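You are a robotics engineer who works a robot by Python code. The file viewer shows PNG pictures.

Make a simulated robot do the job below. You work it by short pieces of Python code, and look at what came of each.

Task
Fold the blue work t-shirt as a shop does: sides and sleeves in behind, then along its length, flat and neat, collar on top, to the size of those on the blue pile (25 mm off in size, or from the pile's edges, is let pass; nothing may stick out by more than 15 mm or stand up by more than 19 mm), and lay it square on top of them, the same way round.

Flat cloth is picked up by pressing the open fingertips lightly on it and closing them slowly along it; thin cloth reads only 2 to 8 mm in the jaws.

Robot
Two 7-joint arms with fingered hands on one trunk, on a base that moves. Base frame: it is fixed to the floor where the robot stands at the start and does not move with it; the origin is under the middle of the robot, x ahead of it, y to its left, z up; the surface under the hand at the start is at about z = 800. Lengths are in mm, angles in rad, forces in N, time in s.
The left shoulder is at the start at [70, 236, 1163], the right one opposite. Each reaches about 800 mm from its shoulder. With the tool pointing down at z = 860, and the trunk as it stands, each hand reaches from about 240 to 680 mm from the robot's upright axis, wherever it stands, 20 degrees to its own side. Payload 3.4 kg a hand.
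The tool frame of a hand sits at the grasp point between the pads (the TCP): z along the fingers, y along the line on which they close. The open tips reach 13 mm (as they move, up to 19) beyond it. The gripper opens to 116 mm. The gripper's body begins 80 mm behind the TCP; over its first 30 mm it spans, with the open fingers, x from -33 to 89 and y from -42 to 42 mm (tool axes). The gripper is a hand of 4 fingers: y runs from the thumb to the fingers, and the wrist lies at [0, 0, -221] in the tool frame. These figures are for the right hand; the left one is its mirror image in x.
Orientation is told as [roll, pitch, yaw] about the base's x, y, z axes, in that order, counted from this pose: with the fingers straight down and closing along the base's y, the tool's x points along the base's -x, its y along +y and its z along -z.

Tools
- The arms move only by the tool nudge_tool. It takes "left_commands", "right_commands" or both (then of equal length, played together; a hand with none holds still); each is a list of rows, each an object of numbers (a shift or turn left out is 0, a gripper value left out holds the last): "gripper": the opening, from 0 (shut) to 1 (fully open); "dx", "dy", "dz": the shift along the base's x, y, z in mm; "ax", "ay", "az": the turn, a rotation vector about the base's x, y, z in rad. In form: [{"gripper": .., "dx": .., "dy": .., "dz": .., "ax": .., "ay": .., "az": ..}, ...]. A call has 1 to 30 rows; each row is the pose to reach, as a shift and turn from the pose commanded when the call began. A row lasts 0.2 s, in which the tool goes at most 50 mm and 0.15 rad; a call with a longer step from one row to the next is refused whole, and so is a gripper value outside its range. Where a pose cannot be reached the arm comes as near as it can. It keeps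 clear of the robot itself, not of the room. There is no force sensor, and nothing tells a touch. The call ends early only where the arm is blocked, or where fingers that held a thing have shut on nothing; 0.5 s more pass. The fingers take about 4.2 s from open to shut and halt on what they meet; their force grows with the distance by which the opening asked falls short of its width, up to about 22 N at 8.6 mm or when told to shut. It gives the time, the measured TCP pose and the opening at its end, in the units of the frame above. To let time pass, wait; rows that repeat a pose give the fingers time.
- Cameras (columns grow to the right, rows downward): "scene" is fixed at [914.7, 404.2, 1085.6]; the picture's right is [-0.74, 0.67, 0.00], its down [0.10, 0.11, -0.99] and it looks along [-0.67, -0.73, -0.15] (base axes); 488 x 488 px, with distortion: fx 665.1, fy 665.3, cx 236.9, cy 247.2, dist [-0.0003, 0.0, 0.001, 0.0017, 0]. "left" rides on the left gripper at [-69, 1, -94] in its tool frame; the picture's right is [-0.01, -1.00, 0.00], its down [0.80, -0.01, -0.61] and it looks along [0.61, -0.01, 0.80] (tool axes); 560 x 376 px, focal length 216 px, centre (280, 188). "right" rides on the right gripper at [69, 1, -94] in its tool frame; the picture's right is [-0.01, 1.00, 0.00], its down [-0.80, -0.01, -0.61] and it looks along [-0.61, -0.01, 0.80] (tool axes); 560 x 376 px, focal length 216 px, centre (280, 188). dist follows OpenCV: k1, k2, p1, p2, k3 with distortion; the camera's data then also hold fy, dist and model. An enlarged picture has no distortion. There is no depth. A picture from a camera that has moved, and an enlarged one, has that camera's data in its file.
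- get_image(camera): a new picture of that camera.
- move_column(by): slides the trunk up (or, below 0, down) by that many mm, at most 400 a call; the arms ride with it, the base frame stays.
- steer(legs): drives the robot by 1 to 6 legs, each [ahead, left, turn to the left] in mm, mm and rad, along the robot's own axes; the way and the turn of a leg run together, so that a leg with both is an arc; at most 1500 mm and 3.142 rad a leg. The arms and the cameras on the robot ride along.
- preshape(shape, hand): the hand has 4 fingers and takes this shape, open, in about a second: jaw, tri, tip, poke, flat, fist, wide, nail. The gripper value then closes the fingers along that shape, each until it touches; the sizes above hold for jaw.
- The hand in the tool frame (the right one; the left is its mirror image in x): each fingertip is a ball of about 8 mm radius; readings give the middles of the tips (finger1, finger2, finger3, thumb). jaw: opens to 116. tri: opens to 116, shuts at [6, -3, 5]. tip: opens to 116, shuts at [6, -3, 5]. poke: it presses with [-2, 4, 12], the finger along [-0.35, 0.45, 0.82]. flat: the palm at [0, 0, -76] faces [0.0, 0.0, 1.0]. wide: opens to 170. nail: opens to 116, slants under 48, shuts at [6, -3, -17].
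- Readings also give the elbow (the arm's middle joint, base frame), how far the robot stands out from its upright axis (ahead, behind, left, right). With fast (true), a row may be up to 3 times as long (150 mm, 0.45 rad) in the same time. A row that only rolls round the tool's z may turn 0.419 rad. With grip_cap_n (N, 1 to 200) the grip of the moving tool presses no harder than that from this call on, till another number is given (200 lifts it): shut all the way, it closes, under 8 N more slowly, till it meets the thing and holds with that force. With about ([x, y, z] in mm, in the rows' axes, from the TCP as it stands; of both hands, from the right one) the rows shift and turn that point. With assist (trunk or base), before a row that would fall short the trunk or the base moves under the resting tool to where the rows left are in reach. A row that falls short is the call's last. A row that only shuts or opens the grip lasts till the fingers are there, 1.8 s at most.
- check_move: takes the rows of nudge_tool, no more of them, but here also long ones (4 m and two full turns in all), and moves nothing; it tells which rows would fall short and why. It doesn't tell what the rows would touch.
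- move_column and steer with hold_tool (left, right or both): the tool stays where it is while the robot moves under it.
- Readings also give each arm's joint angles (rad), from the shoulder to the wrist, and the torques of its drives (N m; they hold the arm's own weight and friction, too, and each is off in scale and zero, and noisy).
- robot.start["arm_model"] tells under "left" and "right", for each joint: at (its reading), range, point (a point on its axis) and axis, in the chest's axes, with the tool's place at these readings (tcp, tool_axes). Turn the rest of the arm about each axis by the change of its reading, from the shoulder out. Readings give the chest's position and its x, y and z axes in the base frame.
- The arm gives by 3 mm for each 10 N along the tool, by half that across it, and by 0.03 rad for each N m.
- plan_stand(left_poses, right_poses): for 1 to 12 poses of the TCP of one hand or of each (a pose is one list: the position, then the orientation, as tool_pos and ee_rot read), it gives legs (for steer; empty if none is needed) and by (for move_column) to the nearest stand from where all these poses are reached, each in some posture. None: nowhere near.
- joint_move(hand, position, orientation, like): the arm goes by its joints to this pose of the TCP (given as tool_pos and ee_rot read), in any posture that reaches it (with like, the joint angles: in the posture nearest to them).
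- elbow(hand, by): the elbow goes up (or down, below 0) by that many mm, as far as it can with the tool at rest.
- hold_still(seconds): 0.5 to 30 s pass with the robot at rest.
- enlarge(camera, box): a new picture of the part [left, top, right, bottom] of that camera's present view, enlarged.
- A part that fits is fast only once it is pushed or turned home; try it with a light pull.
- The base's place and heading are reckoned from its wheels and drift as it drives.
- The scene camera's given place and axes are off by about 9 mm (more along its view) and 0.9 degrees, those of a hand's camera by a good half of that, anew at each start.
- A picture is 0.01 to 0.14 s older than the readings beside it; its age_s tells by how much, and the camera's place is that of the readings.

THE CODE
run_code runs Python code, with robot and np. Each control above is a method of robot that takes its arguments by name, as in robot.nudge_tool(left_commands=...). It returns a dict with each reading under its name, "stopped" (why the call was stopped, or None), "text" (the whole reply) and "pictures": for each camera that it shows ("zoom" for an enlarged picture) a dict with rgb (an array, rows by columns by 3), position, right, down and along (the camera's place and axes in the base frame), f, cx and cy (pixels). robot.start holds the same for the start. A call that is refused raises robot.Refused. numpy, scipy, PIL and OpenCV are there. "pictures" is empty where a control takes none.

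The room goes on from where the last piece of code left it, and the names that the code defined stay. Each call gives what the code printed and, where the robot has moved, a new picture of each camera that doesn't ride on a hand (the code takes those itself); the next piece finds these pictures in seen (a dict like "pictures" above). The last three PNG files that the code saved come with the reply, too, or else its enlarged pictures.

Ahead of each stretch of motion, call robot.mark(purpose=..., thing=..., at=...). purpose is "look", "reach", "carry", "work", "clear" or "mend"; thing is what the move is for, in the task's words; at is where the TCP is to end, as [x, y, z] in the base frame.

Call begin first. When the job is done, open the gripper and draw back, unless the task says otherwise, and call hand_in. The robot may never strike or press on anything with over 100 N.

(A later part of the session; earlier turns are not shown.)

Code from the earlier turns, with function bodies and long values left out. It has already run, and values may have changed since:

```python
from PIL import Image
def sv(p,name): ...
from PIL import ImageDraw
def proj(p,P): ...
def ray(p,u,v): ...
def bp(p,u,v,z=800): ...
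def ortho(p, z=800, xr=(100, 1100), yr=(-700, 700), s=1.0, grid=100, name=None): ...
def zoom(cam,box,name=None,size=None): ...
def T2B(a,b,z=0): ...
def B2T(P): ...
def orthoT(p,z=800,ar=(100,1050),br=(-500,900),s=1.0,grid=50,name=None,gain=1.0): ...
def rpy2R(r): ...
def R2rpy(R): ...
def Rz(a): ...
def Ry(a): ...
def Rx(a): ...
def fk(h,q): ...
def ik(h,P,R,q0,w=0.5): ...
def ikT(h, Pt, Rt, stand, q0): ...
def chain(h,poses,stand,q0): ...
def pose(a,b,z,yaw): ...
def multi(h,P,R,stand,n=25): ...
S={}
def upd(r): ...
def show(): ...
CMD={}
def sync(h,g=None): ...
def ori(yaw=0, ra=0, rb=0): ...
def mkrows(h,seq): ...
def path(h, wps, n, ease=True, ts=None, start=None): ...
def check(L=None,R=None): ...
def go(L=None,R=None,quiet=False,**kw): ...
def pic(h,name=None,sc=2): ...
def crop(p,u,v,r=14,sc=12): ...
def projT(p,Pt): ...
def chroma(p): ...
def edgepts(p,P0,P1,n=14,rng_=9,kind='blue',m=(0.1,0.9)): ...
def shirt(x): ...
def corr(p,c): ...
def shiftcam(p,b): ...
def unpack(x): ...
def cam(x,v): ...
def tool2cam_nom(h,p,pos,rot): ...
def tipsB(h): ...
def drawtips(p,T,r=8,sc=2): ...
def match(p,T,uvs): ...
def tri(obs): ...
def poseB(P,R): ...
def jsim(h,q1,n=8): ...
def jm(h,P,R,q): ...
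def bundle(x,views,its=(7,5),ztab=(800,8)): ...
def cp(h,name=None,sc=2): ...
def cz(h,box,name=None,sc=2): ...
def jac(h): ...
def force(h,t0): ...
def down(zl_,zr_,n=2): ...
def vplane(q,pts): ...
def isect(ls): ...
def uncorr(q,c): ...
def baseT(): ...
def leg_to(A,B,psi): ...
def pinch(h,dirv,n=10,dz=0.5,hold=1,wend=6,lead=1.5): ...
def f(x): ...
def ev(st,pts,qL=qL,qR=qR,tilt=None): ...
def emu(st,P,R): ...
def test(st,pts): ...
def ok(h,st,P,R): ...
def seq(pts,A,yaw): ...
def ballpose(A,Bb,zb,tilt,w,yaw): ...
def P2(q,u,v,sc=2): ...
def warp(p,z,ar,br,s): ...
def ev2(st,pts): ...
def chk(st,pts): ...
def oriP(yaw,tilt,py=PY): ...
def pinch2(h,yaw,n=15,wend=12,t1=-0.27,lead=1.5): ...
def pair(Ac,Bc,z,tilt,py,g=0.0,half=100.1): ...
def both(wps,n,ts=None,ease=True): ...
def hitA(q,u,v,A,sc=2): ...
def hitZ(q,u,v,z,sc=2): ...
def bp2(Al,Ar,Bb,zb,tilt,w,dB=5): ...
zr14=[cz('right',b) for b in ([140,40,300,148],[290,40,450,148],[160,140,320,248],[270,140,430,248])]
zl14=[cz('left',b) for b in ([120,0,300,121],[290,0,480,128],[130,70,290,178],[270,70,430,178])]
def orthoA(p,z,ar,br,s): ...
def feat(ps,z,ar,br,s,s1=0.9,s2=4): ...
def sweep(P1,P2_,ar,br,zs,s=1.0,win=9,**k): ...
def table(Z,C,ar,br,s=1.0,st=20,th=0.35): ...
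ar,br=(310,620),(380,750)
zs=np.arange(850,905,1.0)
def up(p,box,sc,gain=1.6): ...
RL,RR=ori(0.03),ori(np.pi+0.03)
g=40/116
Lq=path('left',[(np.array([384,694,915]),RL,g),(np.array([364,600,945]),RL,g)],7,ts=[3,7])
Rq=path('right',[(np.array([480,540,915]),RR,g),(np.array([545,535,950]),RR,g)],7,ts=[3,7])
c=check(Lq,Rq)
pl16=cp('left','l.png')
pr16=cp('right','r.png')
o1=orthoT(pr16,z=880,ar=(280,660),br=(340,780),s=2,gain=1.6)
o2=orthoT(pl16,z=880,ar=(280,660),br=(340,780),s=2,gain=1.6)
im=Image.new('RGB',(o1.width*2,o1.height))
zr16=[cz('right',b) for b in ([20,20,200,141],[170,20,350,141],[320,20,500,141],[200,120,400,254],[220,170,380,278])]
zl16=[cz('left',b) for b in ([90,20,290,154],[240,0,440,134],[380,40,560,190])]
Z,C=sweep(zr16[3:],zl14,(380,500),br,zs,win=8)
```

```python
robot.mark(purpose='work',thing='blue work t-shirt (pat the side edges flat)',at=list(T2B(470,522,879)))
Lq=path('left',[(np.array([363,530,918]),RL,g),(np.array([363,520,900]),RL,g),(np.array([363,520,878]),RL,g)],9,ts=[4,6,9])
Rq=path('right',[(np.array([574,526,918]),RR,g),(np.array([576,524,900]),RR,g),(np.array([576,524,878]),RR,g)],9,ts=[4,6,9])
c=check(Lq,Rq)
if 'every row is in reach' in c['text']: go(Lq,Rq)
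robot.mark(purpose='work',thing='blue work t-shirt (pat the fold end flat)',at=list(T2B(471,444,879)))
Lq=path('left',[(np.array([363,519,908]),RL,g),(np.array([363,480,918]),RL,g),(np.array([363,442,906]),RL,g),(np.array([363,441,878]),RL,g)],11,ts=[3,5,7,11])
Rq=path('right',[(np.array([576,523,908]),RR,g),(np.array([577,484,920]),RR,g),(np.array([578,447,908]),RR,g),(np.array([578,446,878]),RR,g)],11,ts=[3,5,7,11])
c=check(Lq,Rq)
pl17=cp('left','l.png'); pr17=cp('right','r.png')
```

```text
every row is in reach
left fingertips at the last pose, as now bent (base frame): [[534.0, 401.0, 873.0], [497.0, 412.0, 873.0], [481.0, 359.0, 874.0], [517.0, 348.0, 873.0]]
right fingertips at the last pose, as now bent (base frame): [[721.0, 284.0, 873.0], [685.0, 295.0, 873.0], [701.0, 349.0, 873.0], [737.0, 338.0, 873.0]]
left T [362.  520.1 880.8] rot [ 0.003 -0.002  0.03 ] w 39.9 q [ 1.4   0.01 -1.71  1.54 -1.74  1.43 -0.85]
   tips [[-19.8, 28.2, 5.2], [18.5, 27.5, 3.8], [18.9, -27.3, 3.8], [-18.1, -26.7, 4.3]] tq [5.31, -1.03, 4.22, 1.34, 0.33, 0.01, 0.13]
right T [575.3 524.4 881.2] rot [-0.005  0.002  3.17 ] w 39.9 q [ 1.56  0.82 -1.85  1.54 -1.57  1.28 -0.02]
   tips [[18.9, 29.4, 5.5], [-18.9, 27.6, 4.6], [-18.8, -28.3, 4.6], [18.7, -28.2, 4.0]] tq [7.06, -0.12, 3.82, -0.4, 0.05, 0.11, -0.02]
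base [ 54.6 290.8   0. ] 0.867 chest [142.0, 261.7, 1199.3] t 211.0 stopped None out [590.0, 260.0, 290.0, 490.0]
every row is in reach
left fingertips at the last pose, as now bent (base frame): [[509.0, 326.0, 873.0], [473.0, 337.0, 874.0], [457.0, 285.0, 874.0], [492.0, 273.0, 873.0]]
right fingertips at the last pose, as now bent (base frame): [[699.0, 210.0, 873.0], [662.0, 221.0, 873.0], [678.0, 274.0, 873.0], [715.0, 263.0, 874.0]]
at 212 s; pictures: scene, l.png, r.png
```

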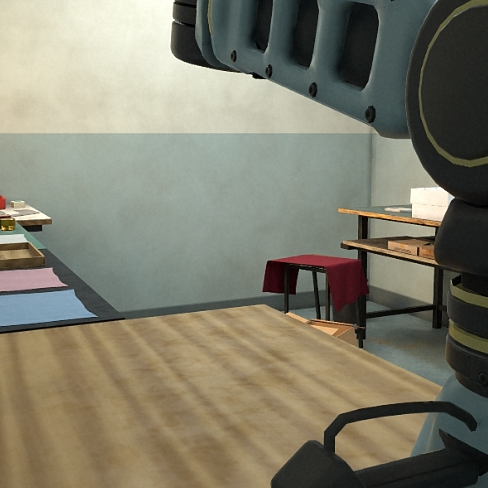

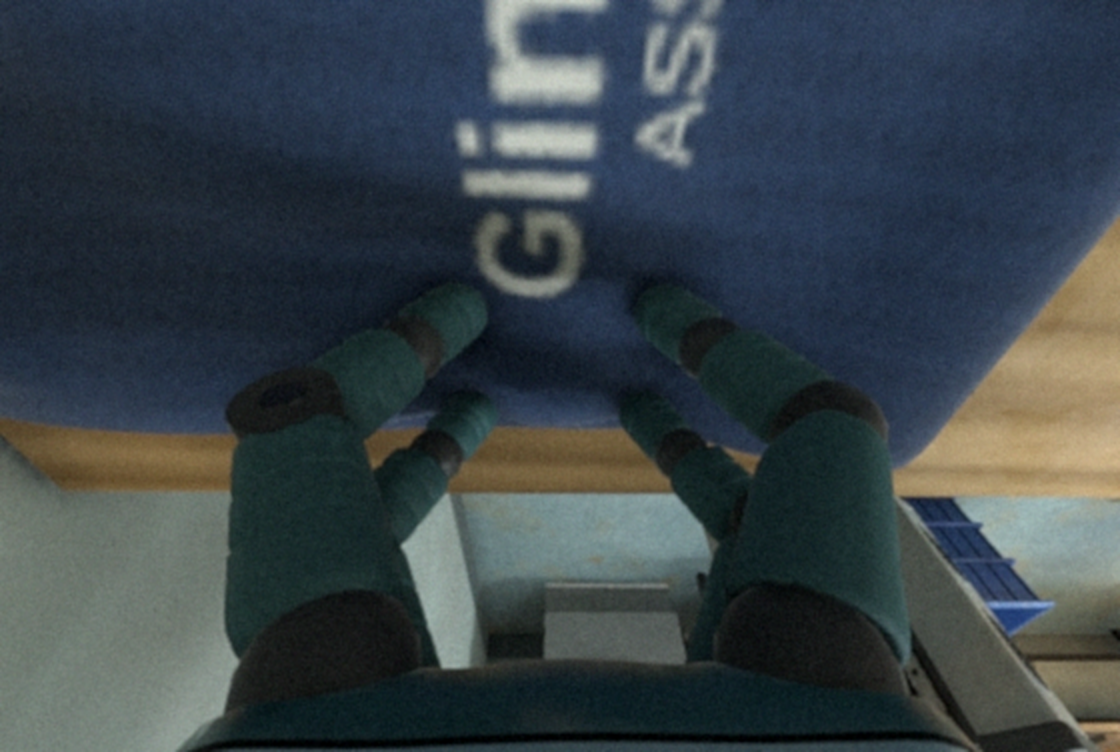

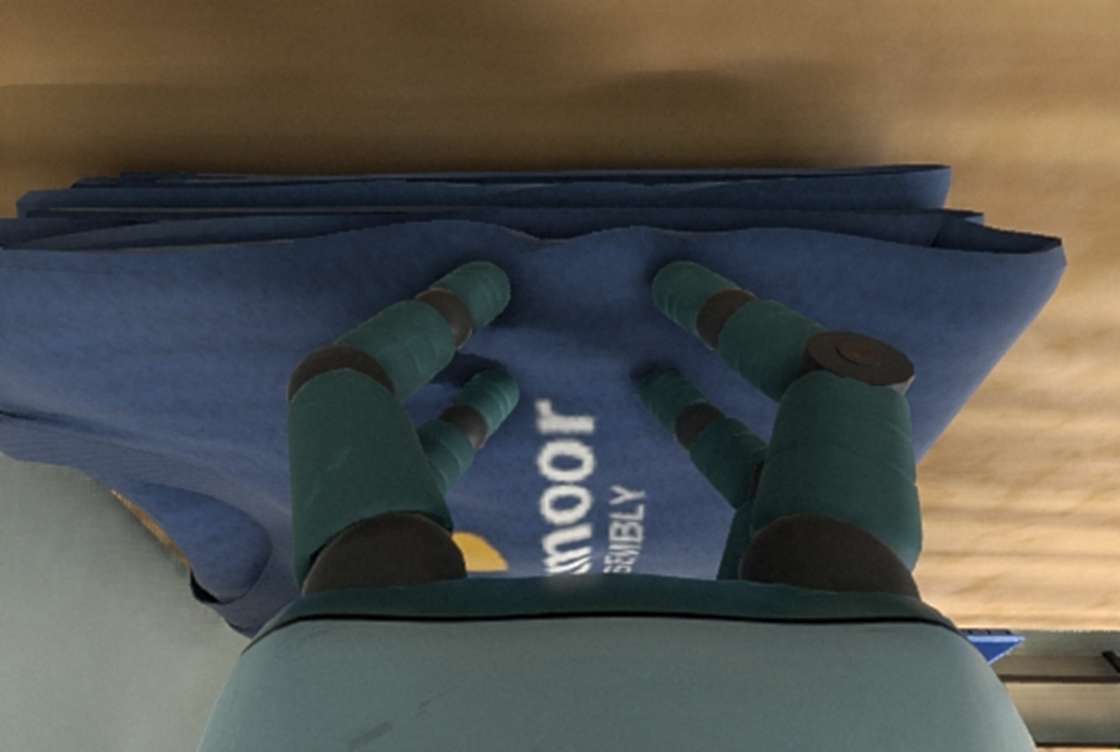

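```python
go(Lq,Rq)
pl18=cp('left','l.png'); pr18=cp('right','r.png')
```

```text
left T [361.9 440.7 881.1] rot [ 0.    -0.002  0.03 ] w 40.7 q [ 1.39 -0.17 -1.73  1.52 -1.74  1.44 -0.69]
   tips [[-19.8, 28.2, 5.2], [18.5, 27.5, 3.8], [18.9, -28.9, 3.9], [-18.6, -27.2, 4.8]] tq [5.76, -0.7, 4.56, -0.02, -0.46, -0.19, 0.1]
right T [577.4 446.3 881.3] rot [-0.004  0.004  3.168] w 39.9 q [ 1.57  1.1  -1.86  1.8  -1.65  1.28 -0.02]
   tips [[18.3, 27.9, 4.2], [-18.9, 27.6, 4.6], [-18.8, -28.3, 4.6], [18.2, -28.1, 5.7]] tq [5.68, -0.72, 3.7, 0.0, 0.37, -0.07, -0.05]
base [ 54.6 290.8   0. ] 0.867 chest [141.5, 261.0, 1199.4] t 218.9 stopped None out [530.0, 260.0, 300.0, 540.0]
at 220 s; pictures: scene, l.png, r.png
```

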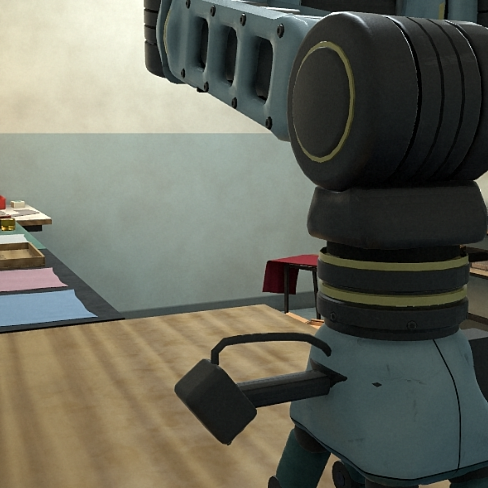

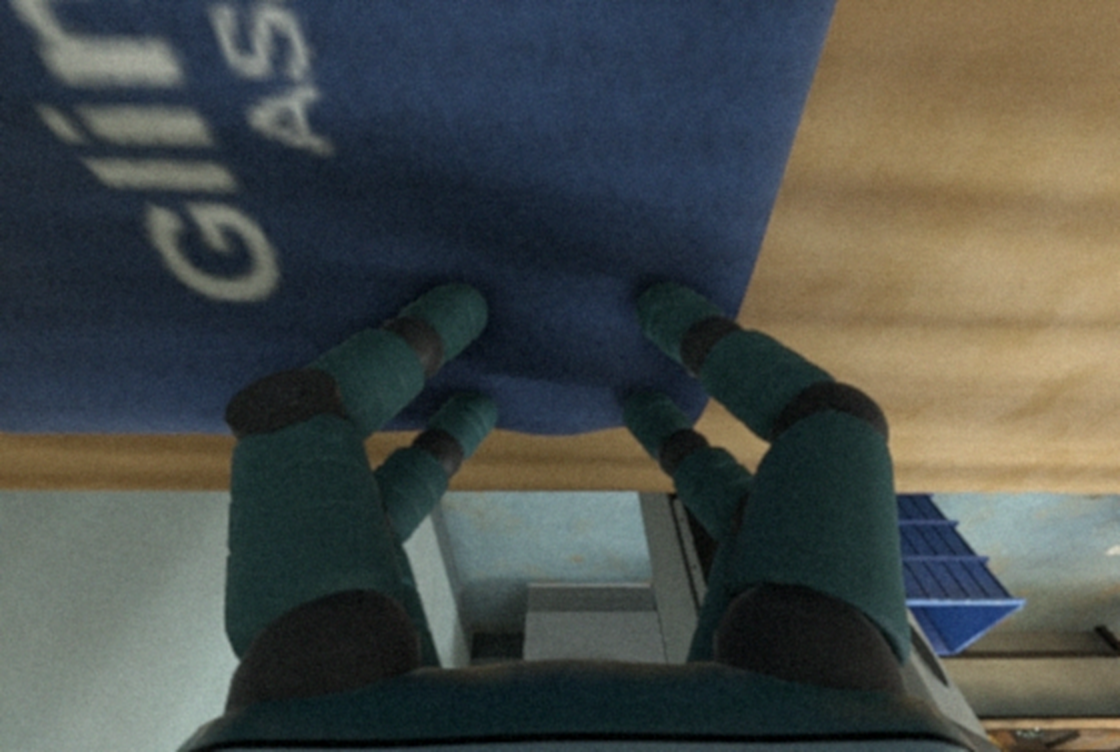

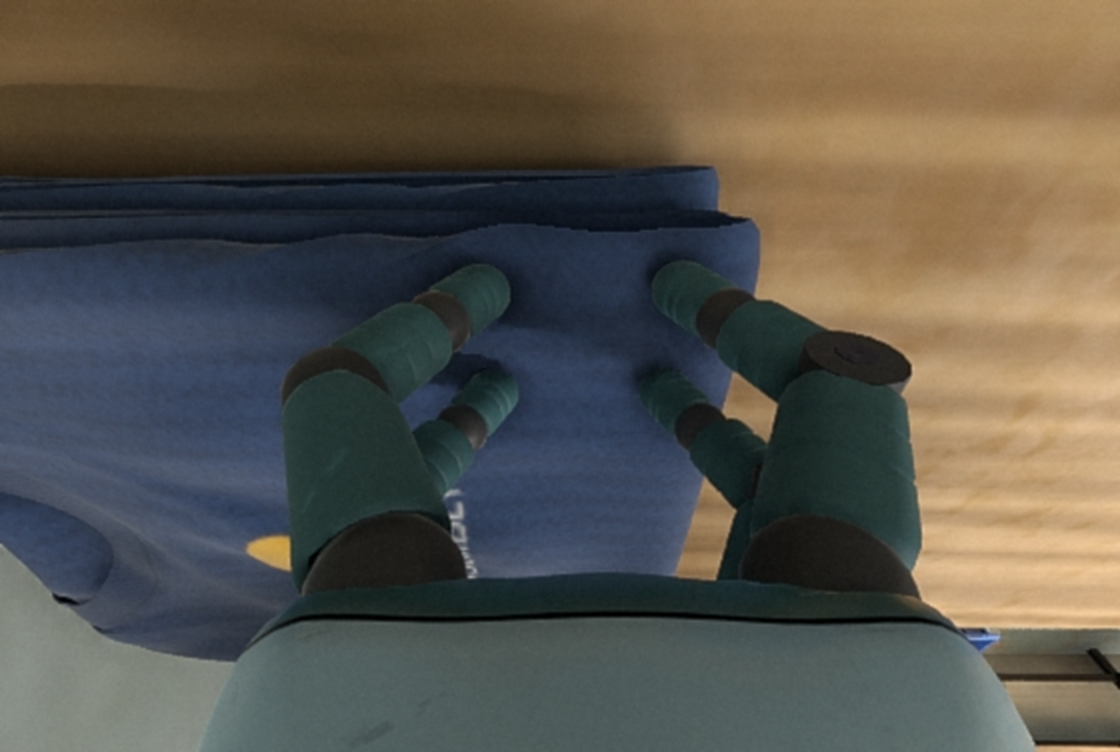

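```python
robot.mark(purpose='clear',thing='blue work t-shirt',at=list(T2B(485,470,1040)))
Lq=path('left',[(np.array([363,441,915]),RL,g),(np.array([385,455,990]),RL,0.75),(np.array([402,470,1040]),RL,1.0)],14,ts=[3,9,14])
Rq=path('right',[(np.array([578,446,915]),RR,g),(np.array([580,458,990]),RR,0.75),(np.array([582,470,1040]),RR,1.0)],14,ts=[3,9,14])
c=check(Lq,Rq)
if 'every row is in reach' in c['text']: go(Lq,Rq)
zr19=[cz('right',b) for b in ([60,40,220,148],[200,40,360,148],[100,140,260,248],[220,140,380,248])]
zl19=[cz('left',b) for b in ([40,0,220,121],[190,0,380,128],[70,70,230,178],[200,70,360,178])]
pl19=cp('left','l.png'); pr19=cp('right','r.png')
o1=orthoT(pr19,z=877,ar=(280,660),br=(340,780),s=2,gain=1.6); o2=orthoT(pl19,z=877,ar=(280,660),br=(340,780),s=2,gain=1.6)
im=Image.new('RGB',(o1.width*2,o1.height)); im.paste(o1,(0,0)); im.paste(o2,(o1.width,0)); im.save('o.png')
Z,C=sweep(zr19,zl19,(310,500),br,zs,win=8); table(Z,C,(310,500),br,th=0.4)
Z,C=sweep(zr19,zr14,(480,620),br,zs,win=8); table(Z,C,(480,620),br,th=0.4)
```

```text
every row is in reach
left fingertips at the last pose, as now bent (base frame): [[555.0, 342.0, 1035.0], [519.0, 353.0, 1035.0], [503.0, 299.0, 1036.0], [539.0, 288.0, 1035.0]]
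right fingertips at the last pose, as now bent (base frame): [[710.0, 231.0, 1035.0], [674.0, 242.0, 1035.0], [690.0, 296.0, 1036.0], [725.0, 285.0, 1036.0]]
left T [ 401.7  470.2 1039.6] rot [ 0.    -0.002  0.03 ] w 115.9 q [ 1.64 -0.21 -1.45  1.35 -1.53  1.69 -0.84]
   tips [[-18.4, 66.2, 4.9], [19.7, 67.2, 5.1], [19.4, -65.9, 5.0], [-18.8, -66.0, 5.3]] tq [8.42, 0.41, 8.04, 0.21, -0.11, 0.01, 0.05]
right T [ 581.1  470.3 1039.9] rot [-0.002 -0.002  3.168] w 115.9 q [ 1.81  1.05 -1.68  1.75 -1.44  1.64 -0.04]
   tips [[18.4, 65.6, 5.1], [-17.9, 66.0, 5.0], [-18.8, -66.0, 5.1], [17.9, -66.1, 4.6]] tq [8.74, -1.32, 6.46, -1.17, 0.07, 0.02, 0.01]
base [ 54.6 290.8   0. ] 0.867 chest [143.7, 261.3, 1201.6] t 222.9 stopped None out [550.0, 260.0, 300.0, 530.0]
A\B   740  720  700  680  660  640  620  600  580  560  540  520  500  480  460  440  420  400
 490    .    .    .    .    .    .    .    .    .    8    .   13   48   46   23   21   21    1
 475    .    .    .    .    .    .    .   31   33   30   34   33   31   30   26   23   21    1
 460    .    .    .    .    .    .    .   26   25   29   33   17    .   29   25   23   22   44
 445    .   17   28    .    .    .    .   24   25   28   31   30   28   25   23   23   23   42
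 430    .    .    .    .    .    .    .    .   25   28   30   29   26   23   22   23   25   26
 415    9    .    .    .    .    .    .    .   27    .    .   14   23   21   21   23   26   27
 400    .    .    .    .    .    .    .    .   24   39   24   22   21   21   21   23   27   29
 385    .    .    .    .    .    .    .    .   21   21   20   22   22   21   21   24   27   28
 370    .    .    .    .    .    .    .    .   21   22   20   22   23   23   23   24   27   28
 355    .    .    .    .    .    .    .    .   26   26   28   30    .   -1   25   27   28   28
 340    .    .    .    .    .    .    .    .   26   27   29   30    .    .   28   52   52   26
 325    .    .    .    .    .    .   -2   -2   26   27   28   29    .    .   26   26   25   25
A\B   740  720  700  680  660  640  620  600  580  560  540  520  500  480  460  440  420  400
 610   -1   -2   -2   -2    1   29   -1    0   -2   -2   -2   11    2   -1    .    .   -1   16
 595   -1   12    4    4   24   22    0   -2   22    2    4    4   26   27    .    .    .   19
 580   20   25   28   24   22   20   21   20   19   19   19   18   20   24    2    .    .   19
 565   20   23   28   23   20   18   17   17   16   15   15   15   16   -2   -2    .    .   19
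 550   23   27   32   21   19   18   17   17   18   17   17   15   16   16   16    .    .   13
 535   19   25   27   21   19   19   19   18   20   19   16   16   15   16   16   17    .    .
 520   36    .   20   19   17    .    .   -2   20   19   17   16   15   14   14   16    .    .
 505    .    .   17   16    .   13    .   17   17   17   17   16   16   14   12   12    .    .
 490    .    .   13   14    .    .    .   17   14   17   19   18   18   18   13   12   12    .
at 223 s; pictures: scene, l.png, r.png, o.png
```

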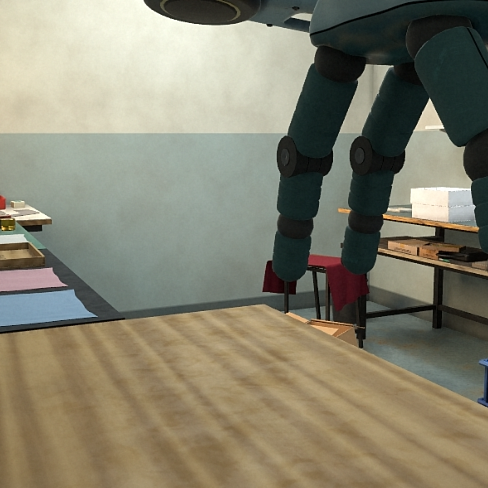

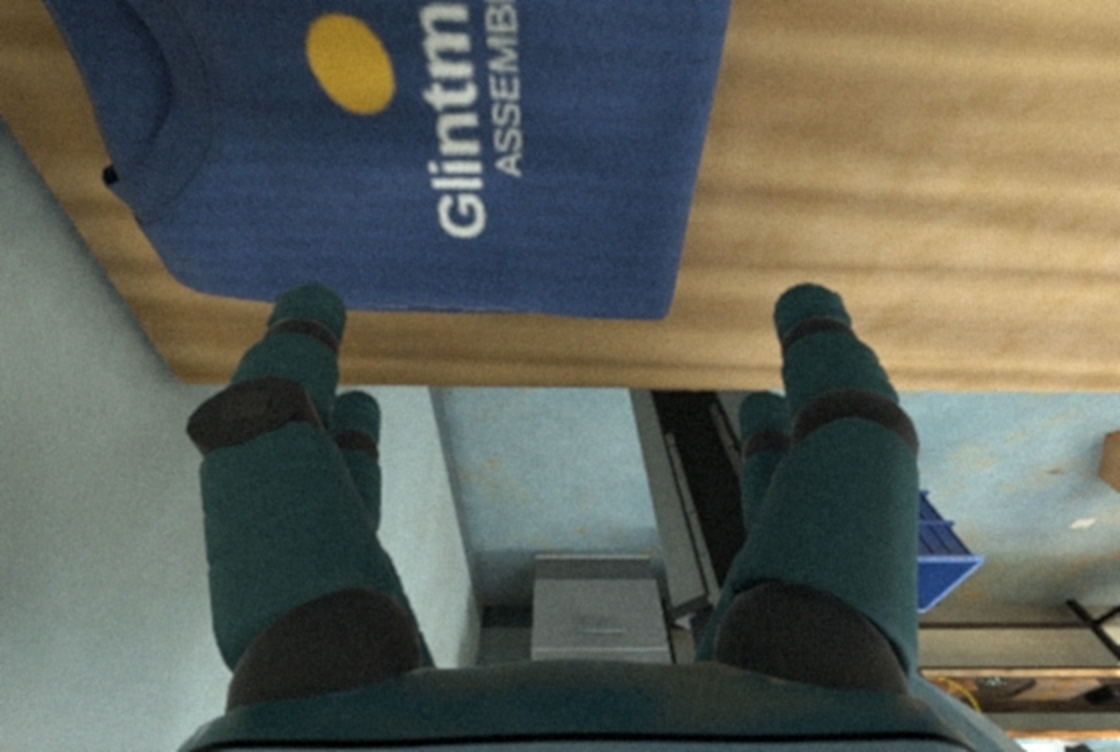

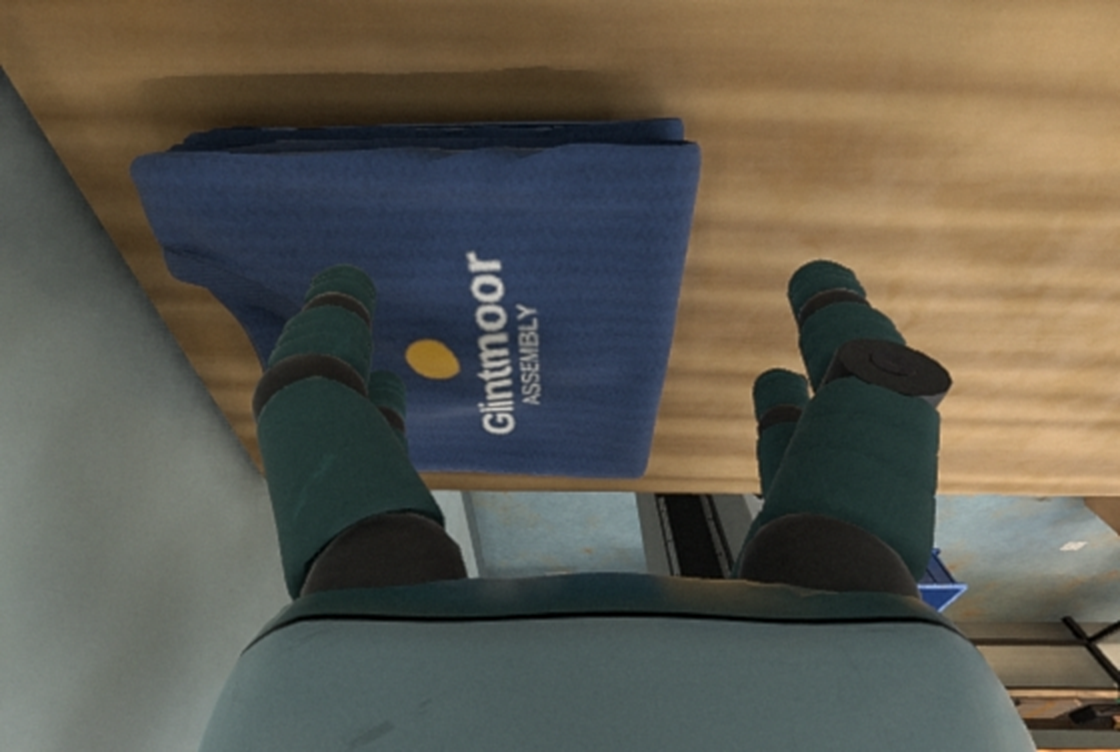

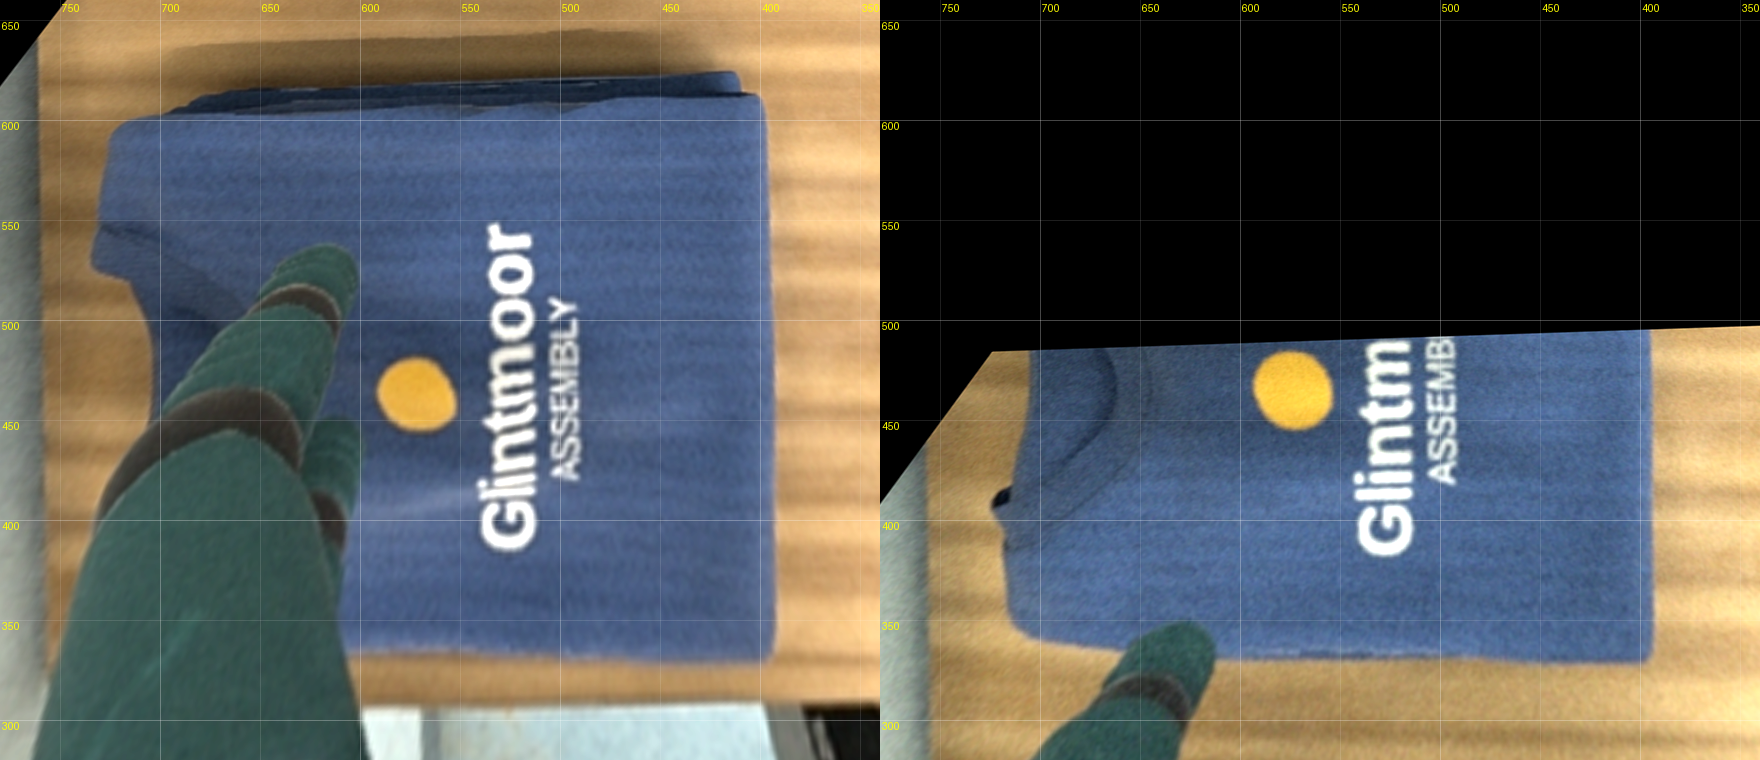

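```python
g2=29/116
Lq=path('left',[(np.array([300,560,1060]),RL,1.0),(np.array([295,565,1060]),RL,1.0)],18,ts=[8,18],ease=False)
Lq=path('left',[(np.array([295,570,1060]),RL,1.0)],8)
Rq=path('right',[(np.array([530,505,1000]),RR,0.72),(np.array([462,548,935]),RR,0.38),(np.array([457,552,902]),RR,g2),(np.array([457,552,877]),RR,g2)],19,ts=[6,12,15,19],ease=False)
Lq=Lq+[Lq[-1]]*(len(Rq)-len(Lq))
c=check(Lq,Rq)
print([ (k,S[k]) for k in S if 'elbow' in k])
```

```text
every row is in reach
left fingertips at the last pose, as now bent (base frame): [[496.0, 507.0, 1055.0], [460.0, 518.0, 1055.0], [422.0, 391.0, 1055.0], [458.0, 380.0, 1055.0]]
right fingertips at the last pose, as now bent (base frame): [[606.0, 312.0, 872.0], [570.0, 323.0, 872.0], [608.0, 449.0, 872.0], [643.0, 439.0, 872.0]]
[('left_elbow', [344.0, 562.0, 1224.0]), ('right_elbow', [571.0, -14.0, 1237.0])]
at 223 s; pictures: scene
```

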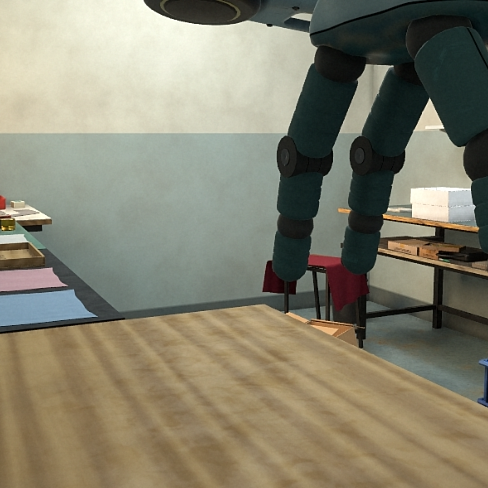

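```python
robot.mark(purpose='work',thing='blue work t-shirt (pat the ridge flat)',at=list(T2B(457,552,878)))
Lq=path('left',[(np.array([278,575,1060]),RL,1.0)],8)
Lq=Lq+[Lq[-1]]*(len(Rq)-len(Lq))
c=check(Lq,Rq)
if 'every row is in reach' in c['text']:
    go(Lq,Rq)
    robot.mark(purpose='work',thing='blue work t-shirt (pat the far shoulder flat)',at=list(T2B(565,684,881)))
    Rq=path('right',[(np.array([458,553,910]),RR,g2),(np.array([510,617,925]),RR,g2),(np.array([563,682,908]),RR,g2),(np.array([565,684,881]),RR,g2)],13,ts=[3,6,9,13])
    c=check(None,Rq)
pr20=cp('right','r.png')
```

```text
every row is in reach
left fingertips at the last pose, as now bent (base frame): [[481.0, 517.0, 1055.0], [445.0, 528.0, 1055.0], [407.0, 401.0, 1055.0], [443.0, 390.0, 1055.0]]
right fingertips at the last pose, as now bent (base frame): [[606.0, 312.0, 872.0], [570.0, 323.0, 872.0], [608.0, 449.0, 872.0], [643.0, 439.0, 872.0]]
left T [ 275.8  575.2 1059.6] rot [ 0.002 -0.003  0.03 ] w 115.9 q [ 1.63  0.38 -1.38  1.95 -1.44  1.74 -0.82]
   tips [[-18.4, 66.2, 4.9], [19.7, 67.2, 5.1], [19.4, -65.9, 5.0], [-18.8, -66.0, 5.3]] tq [8.21, 0.19, 8.35, -0.06, -0.05, -0.07, 0.12]
right T [455.6 552.9 880.3] rot [-0.002  0.002  3.168] w 29.6 q [ 1.55  0.67 -1.85  1.76 -1.65  1.28  0.36]
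   tips [[19.2, 20.9, 3.8], [-19.3, 21.3, 3.6], [-19.0, -21.5, 4.6], [18.4, -22.3, 4.0]] tq [7.06, -0.08, 3.34, -0.15, 0.03, 0.08, -0.05]
base [ 54.6 290.8   0. ] 0.867 chest [141.9, 262.5, 1203.9] t 227.4 stopped None out [530.0, 260.0, 370.0, 460.0]
every row is in reach
right fingertips at the last pose, as now bent (base frame): [[763.0, 446.0, 877.0], [727.0, 456.0, 877.0], [739.0, 498.0, 877.0], [775.0, 488.0, 877.0]]
at 227 s; pictures: scene, r.png
```

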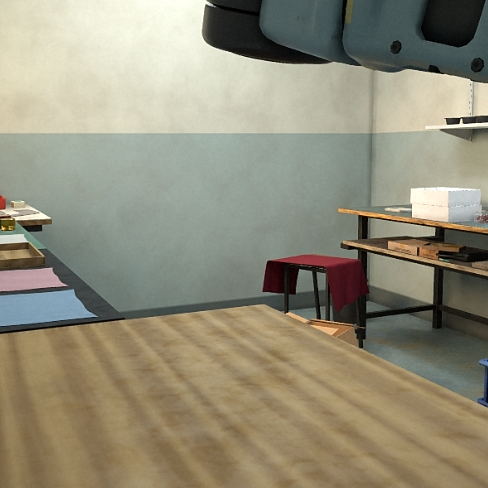

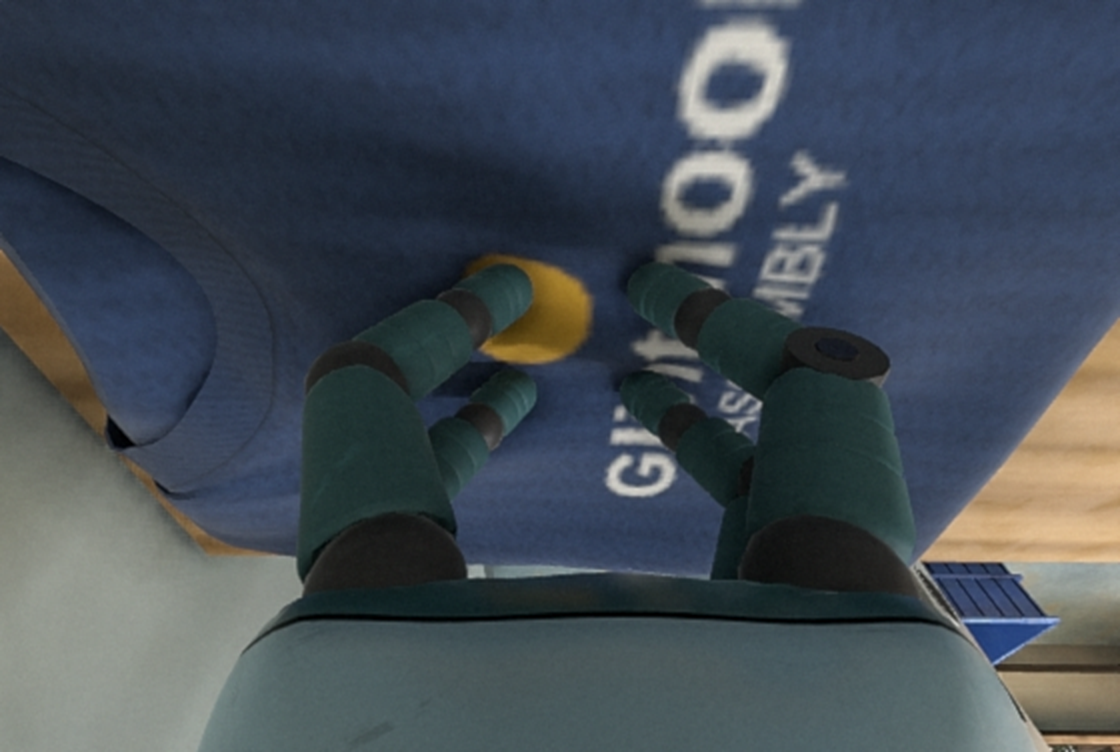

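```python
go(None,Rq)
robot.mark(purpose='clear',thing='blue work t-shirt',at=list(T2B(560,500,1070)))
Rq=path('right',[(np.array([565,683,920]),ori(np.pi+0.03,0.03),0.35),(np.array([563,640,1025]),ori(np.pi+0.03,0.06),0.85),(np.array([560,500,1070]),RR,1.0)],18,ts=[3,11,18],ease=False)
c=check(None,Rq)
if 'every row is in reach' in c['text']:
    go(None,Rq[:11],quiet=True)
    pr21=cp('right')
    zr21=[cz('right',b) for b in ([170,30,340,144],[320,30,490,144],[190,130,360,244],[320,130,490,244],[190,190,360,304])]
    go(None,Rq[11:])
    pr22=cp('right','r.png'); pl22=cp('left','l.png')
    zr22=[cz('right',b) for b in ([90,25,250,133],[230,25,390,133],[110,120,270,228],[230,130,390,238])]
    orthoT(pr22,z=877,ar=(280,660),br=(340,780),s=2,gain=1.6,name='o.png')
    Z,C=sweep(zr21,zr22,ar,br,zs,win=8); table(Z,C,ar,br,th=0.4)
```

```text
left T [ 276.   576.  1059.4] rot [ 0.002 -0.003  0.03 ] w 115.9 q [ 1.63  0.38 -1.38  1.95 -1.44  1.74 -0.82]
   tips [[-18.4, 66.2, 4.9], [19.7, 67.2, 5.1], [19.4, -65.9, 5.0], [-18.8, -66.0, 5.3]] tq [7.93, 0.9, 7.77, -0.79, -0.16, -0.06, 0.06]
right T [564.6 686.7 882.4] rot [-0.002  0.     3.17 ] w 30.4 q [ 1.43  0.01 -1.72  0.35 -1.48  1.38 -0.39]
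   tips [[18.6, 22.7, 4.8], [-18.8, 23.1, 4.5], [-19.0, -23.2, 5.4], [18.4, -22.3, 4.0]] tq [10.98, -0.44, 2.09, -1.14, 0.0, -0.12, -0.02]
base [ 54.6 290.8   0. ] 0.867 chest [142.6, 263.3, 1203.9] t 230.6 stopped None out [700.0, 260.0, 370.0, 290.0]
every row is in reach
right fingertips at the last pose, as now bent (base frame): [[700.0, 271.0, 1065.0], [664.0, 282.0, 1066.0], [677.0, 326.0, 1065.0], [712.0, 315.0, 1066.0]]
left T [ 277.3  575.5 1059.3] rot [ 0.002 -0.002  0.03 ] w 115.9 q [ 1.64  0.38 -1.38  1.94 -1.44  1.74 -0.83]
   tips [[-18.4, 66.2, 4.9], [19.7, 67.2, 5.1], [19.4, -65.9, 5.0], [-18.8, -66.0, 5.3]] tq [8.09, 0.6, 7.58, -0.06, -0.18, -0.1, 0.11]
right T [ 559.7  500.3 1070.1] rot [-0.004  0.     3.168] w 115.9 q [ 1.87  0.93 -1.67  1.7  -1.38  1.68  0.03]
   tips [[19.1, 66.1, 4.7], [-20.0, 66.3, 5.3], [-18.8, -65.9, 5.4], [17.2, -65.5, 5.0]] tq [8.63, -1.23, 6.23, -1.14, 0.1, 0.06, -0.11]
base [ 54.6 290.8   0. ] 0.867 chest [143.3, 262.0, 1201.5] t 235.4 stopped None out [560.0, 260.0, 370.0, 510.0]
A\B   740  720  700  680  660  640  620  600  580  560  540  520  500  480  460  440  420  400
 610   -2   20   -2    4   -2    9   22   17   27   19   22   39   29   24   29    0    .    .
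 595   -2   16   -2    5   29   29   29   31   31   33   34   34   35   33   32   -1    .    .
 580   13   13   31   31   27   26   26   27   27   27   26   26   26   28   30   30   -1    .
 565    8    2   31   30   26   24   24   25   26   25   25   24   24   24   25   26   17    .
 550    5   11   28   28   25   24   25   27   28   29   28   25   23   24   24   26   27    0
 535   12   14   25   26   25   24   26   29   30   30    .   25   23   23   23   25   27    .
 520   17    .    .   25   25   25   26   28   29   28    .    .    .    .   21   23   25    .
 505   -2    .    .   25   23   25   27   28   28   27   27    .    .    .    .   20   22   16
 490    .   14   18    .    .   24   29   30   29   32   31   31    .    .    .    .    0   18
 475    .   15    .    .    .   24   29   30   30   33   34   33    .    .    .    .    .    .
 460    .    .    .    .    .   25   29   29   29   33   32   32    .    .    .    .    .    .
 445    .    .    .    .    3   26   28   28   28   30    .    .    .    .    .    .    .    .
 430   51    .    .    .    .   25   26   27   27   28   28    .    .    .    .    .    .    .
 415    .    .    .    .   32   23   24   27   27   26   24    .    .    .    .    .    .    .
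 400    .    .    .    .    .   21   23   24   23   23   22   22    .    .    .    .    .    .
 385    .    .    .    .    .    .   22   22   22   22   22   22    .    .    .    .    .    .
 370    .    .    .    .    .   22   22   22   23   23   23   22    .    .    .    .    .    .
 355    .    .    .    .    .   25   26   27   27   28   30   30    .    .    .    .    .    .
 340    .    .    .    .    .   27   26   27    .   25   21   19   21    .    .    .    .    .
 325    .    .    .    .    .    .    .    .    .    .   10   11   18    .    .    .    .    .
at 235 s; pictures: scene, r.png, l.png, o.png
```

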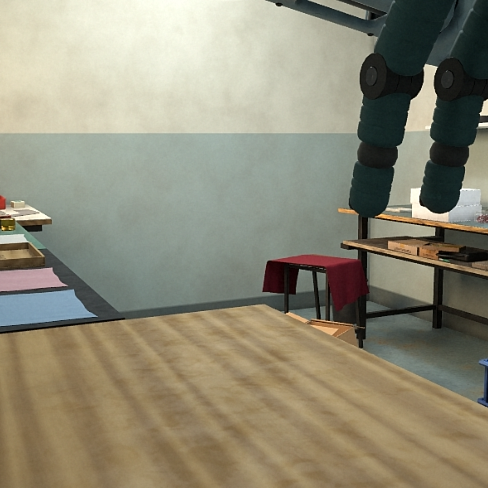

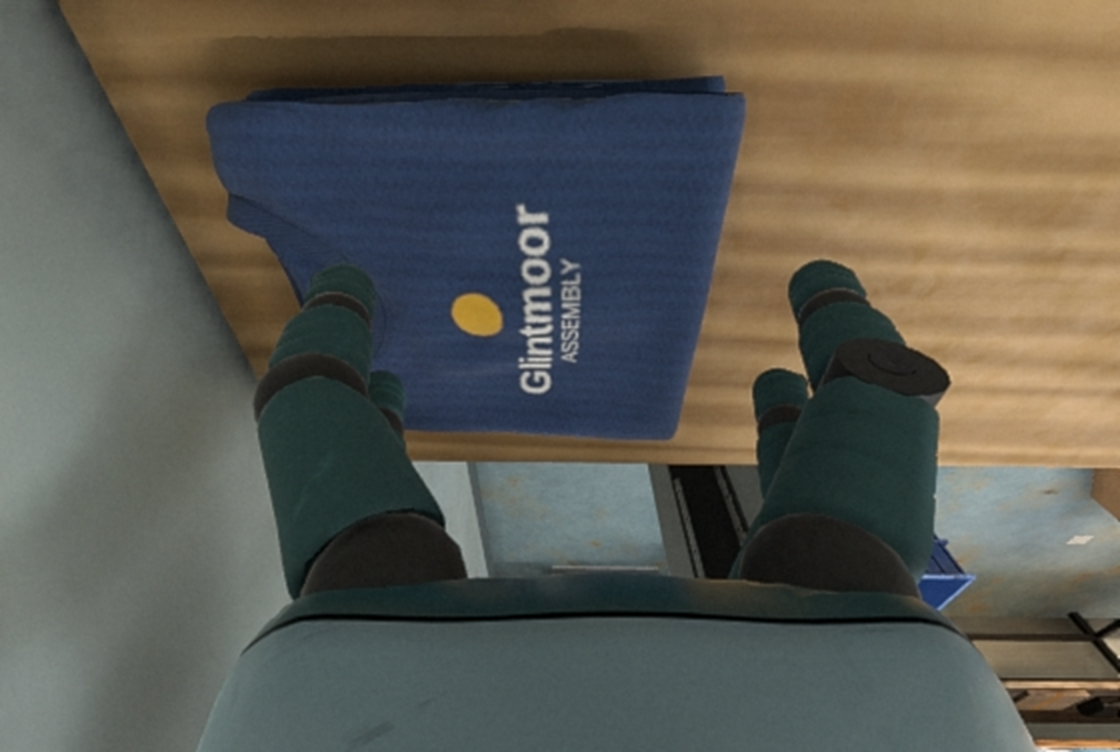

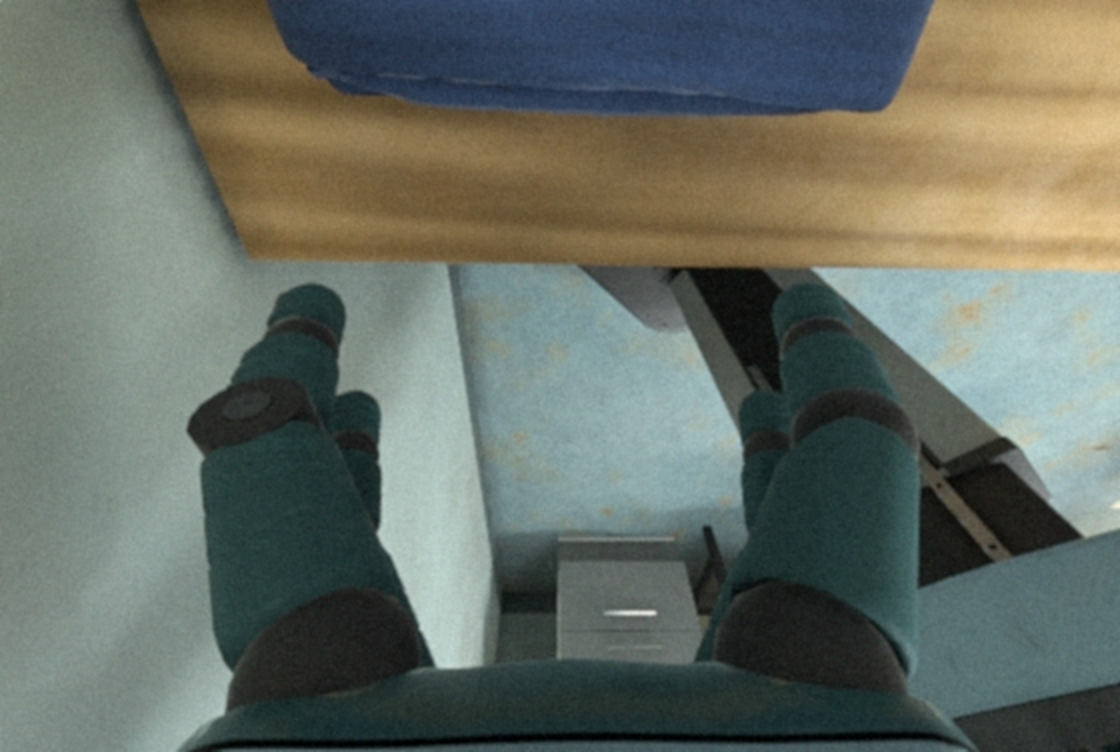

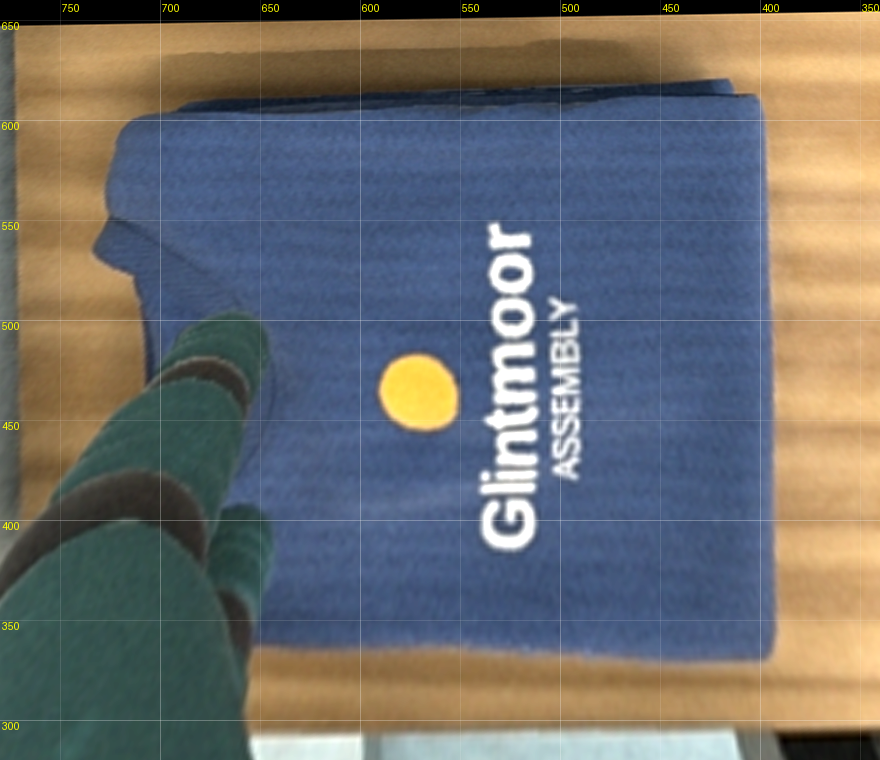

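```python
zl22=[cz('left',b) for b in ([125,0,305,121],[295,0,475,121])]
W=Image.new('RGB',(1120,376))
for i,q_ in enumerate(zl22): W.paste(Image.fromarray(np.clip(q_['rgb']*1.4,0,255).astype(np.uint8)),(560*i,0))
W.save('zl.png')
o=orthoT(pl22,z=868,ar=(290,370),br=(360,760),s=3,gain=1.5,grid=20,name='o2.png')
# overlay: pile's top shirt as measured before, on the present picture
s=2; o=orthoT(pr22,z=876,ar=(280,660),br=(340,780),s=s,gain=1.6,grid=0); d=ImageDraw.Draw(o)
pile=[(610,392),(604,705),(565,716),(545,731),(470,719),(400,731),(380,714),(328,707),(324,680),(339,386)]
d.line([((780-b)*s,(660-a)*s) for a,b in pile+pile[:1]],fill=(255,60,60),width=1); o.save('o.png')
```

```text
at 235 s; pictures: zl.png, o2.png, o.png
```

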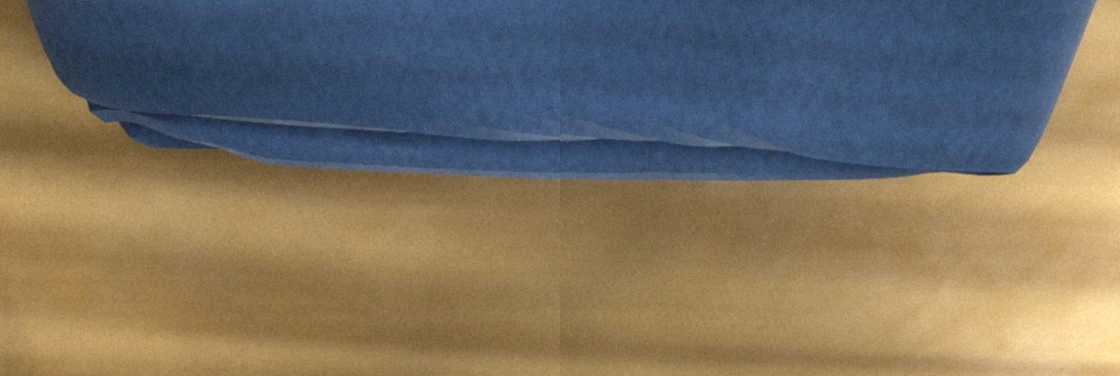

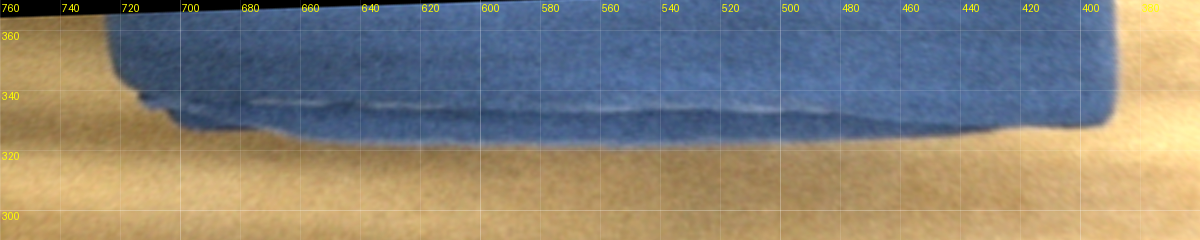

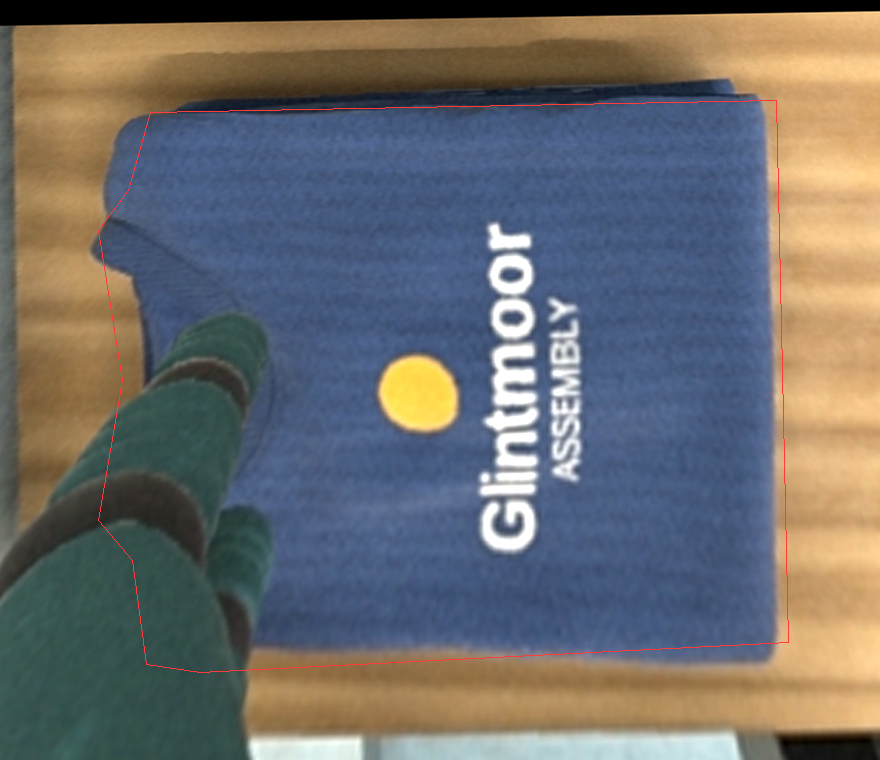

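Request:
hand_in()

```text
Handed in.
```

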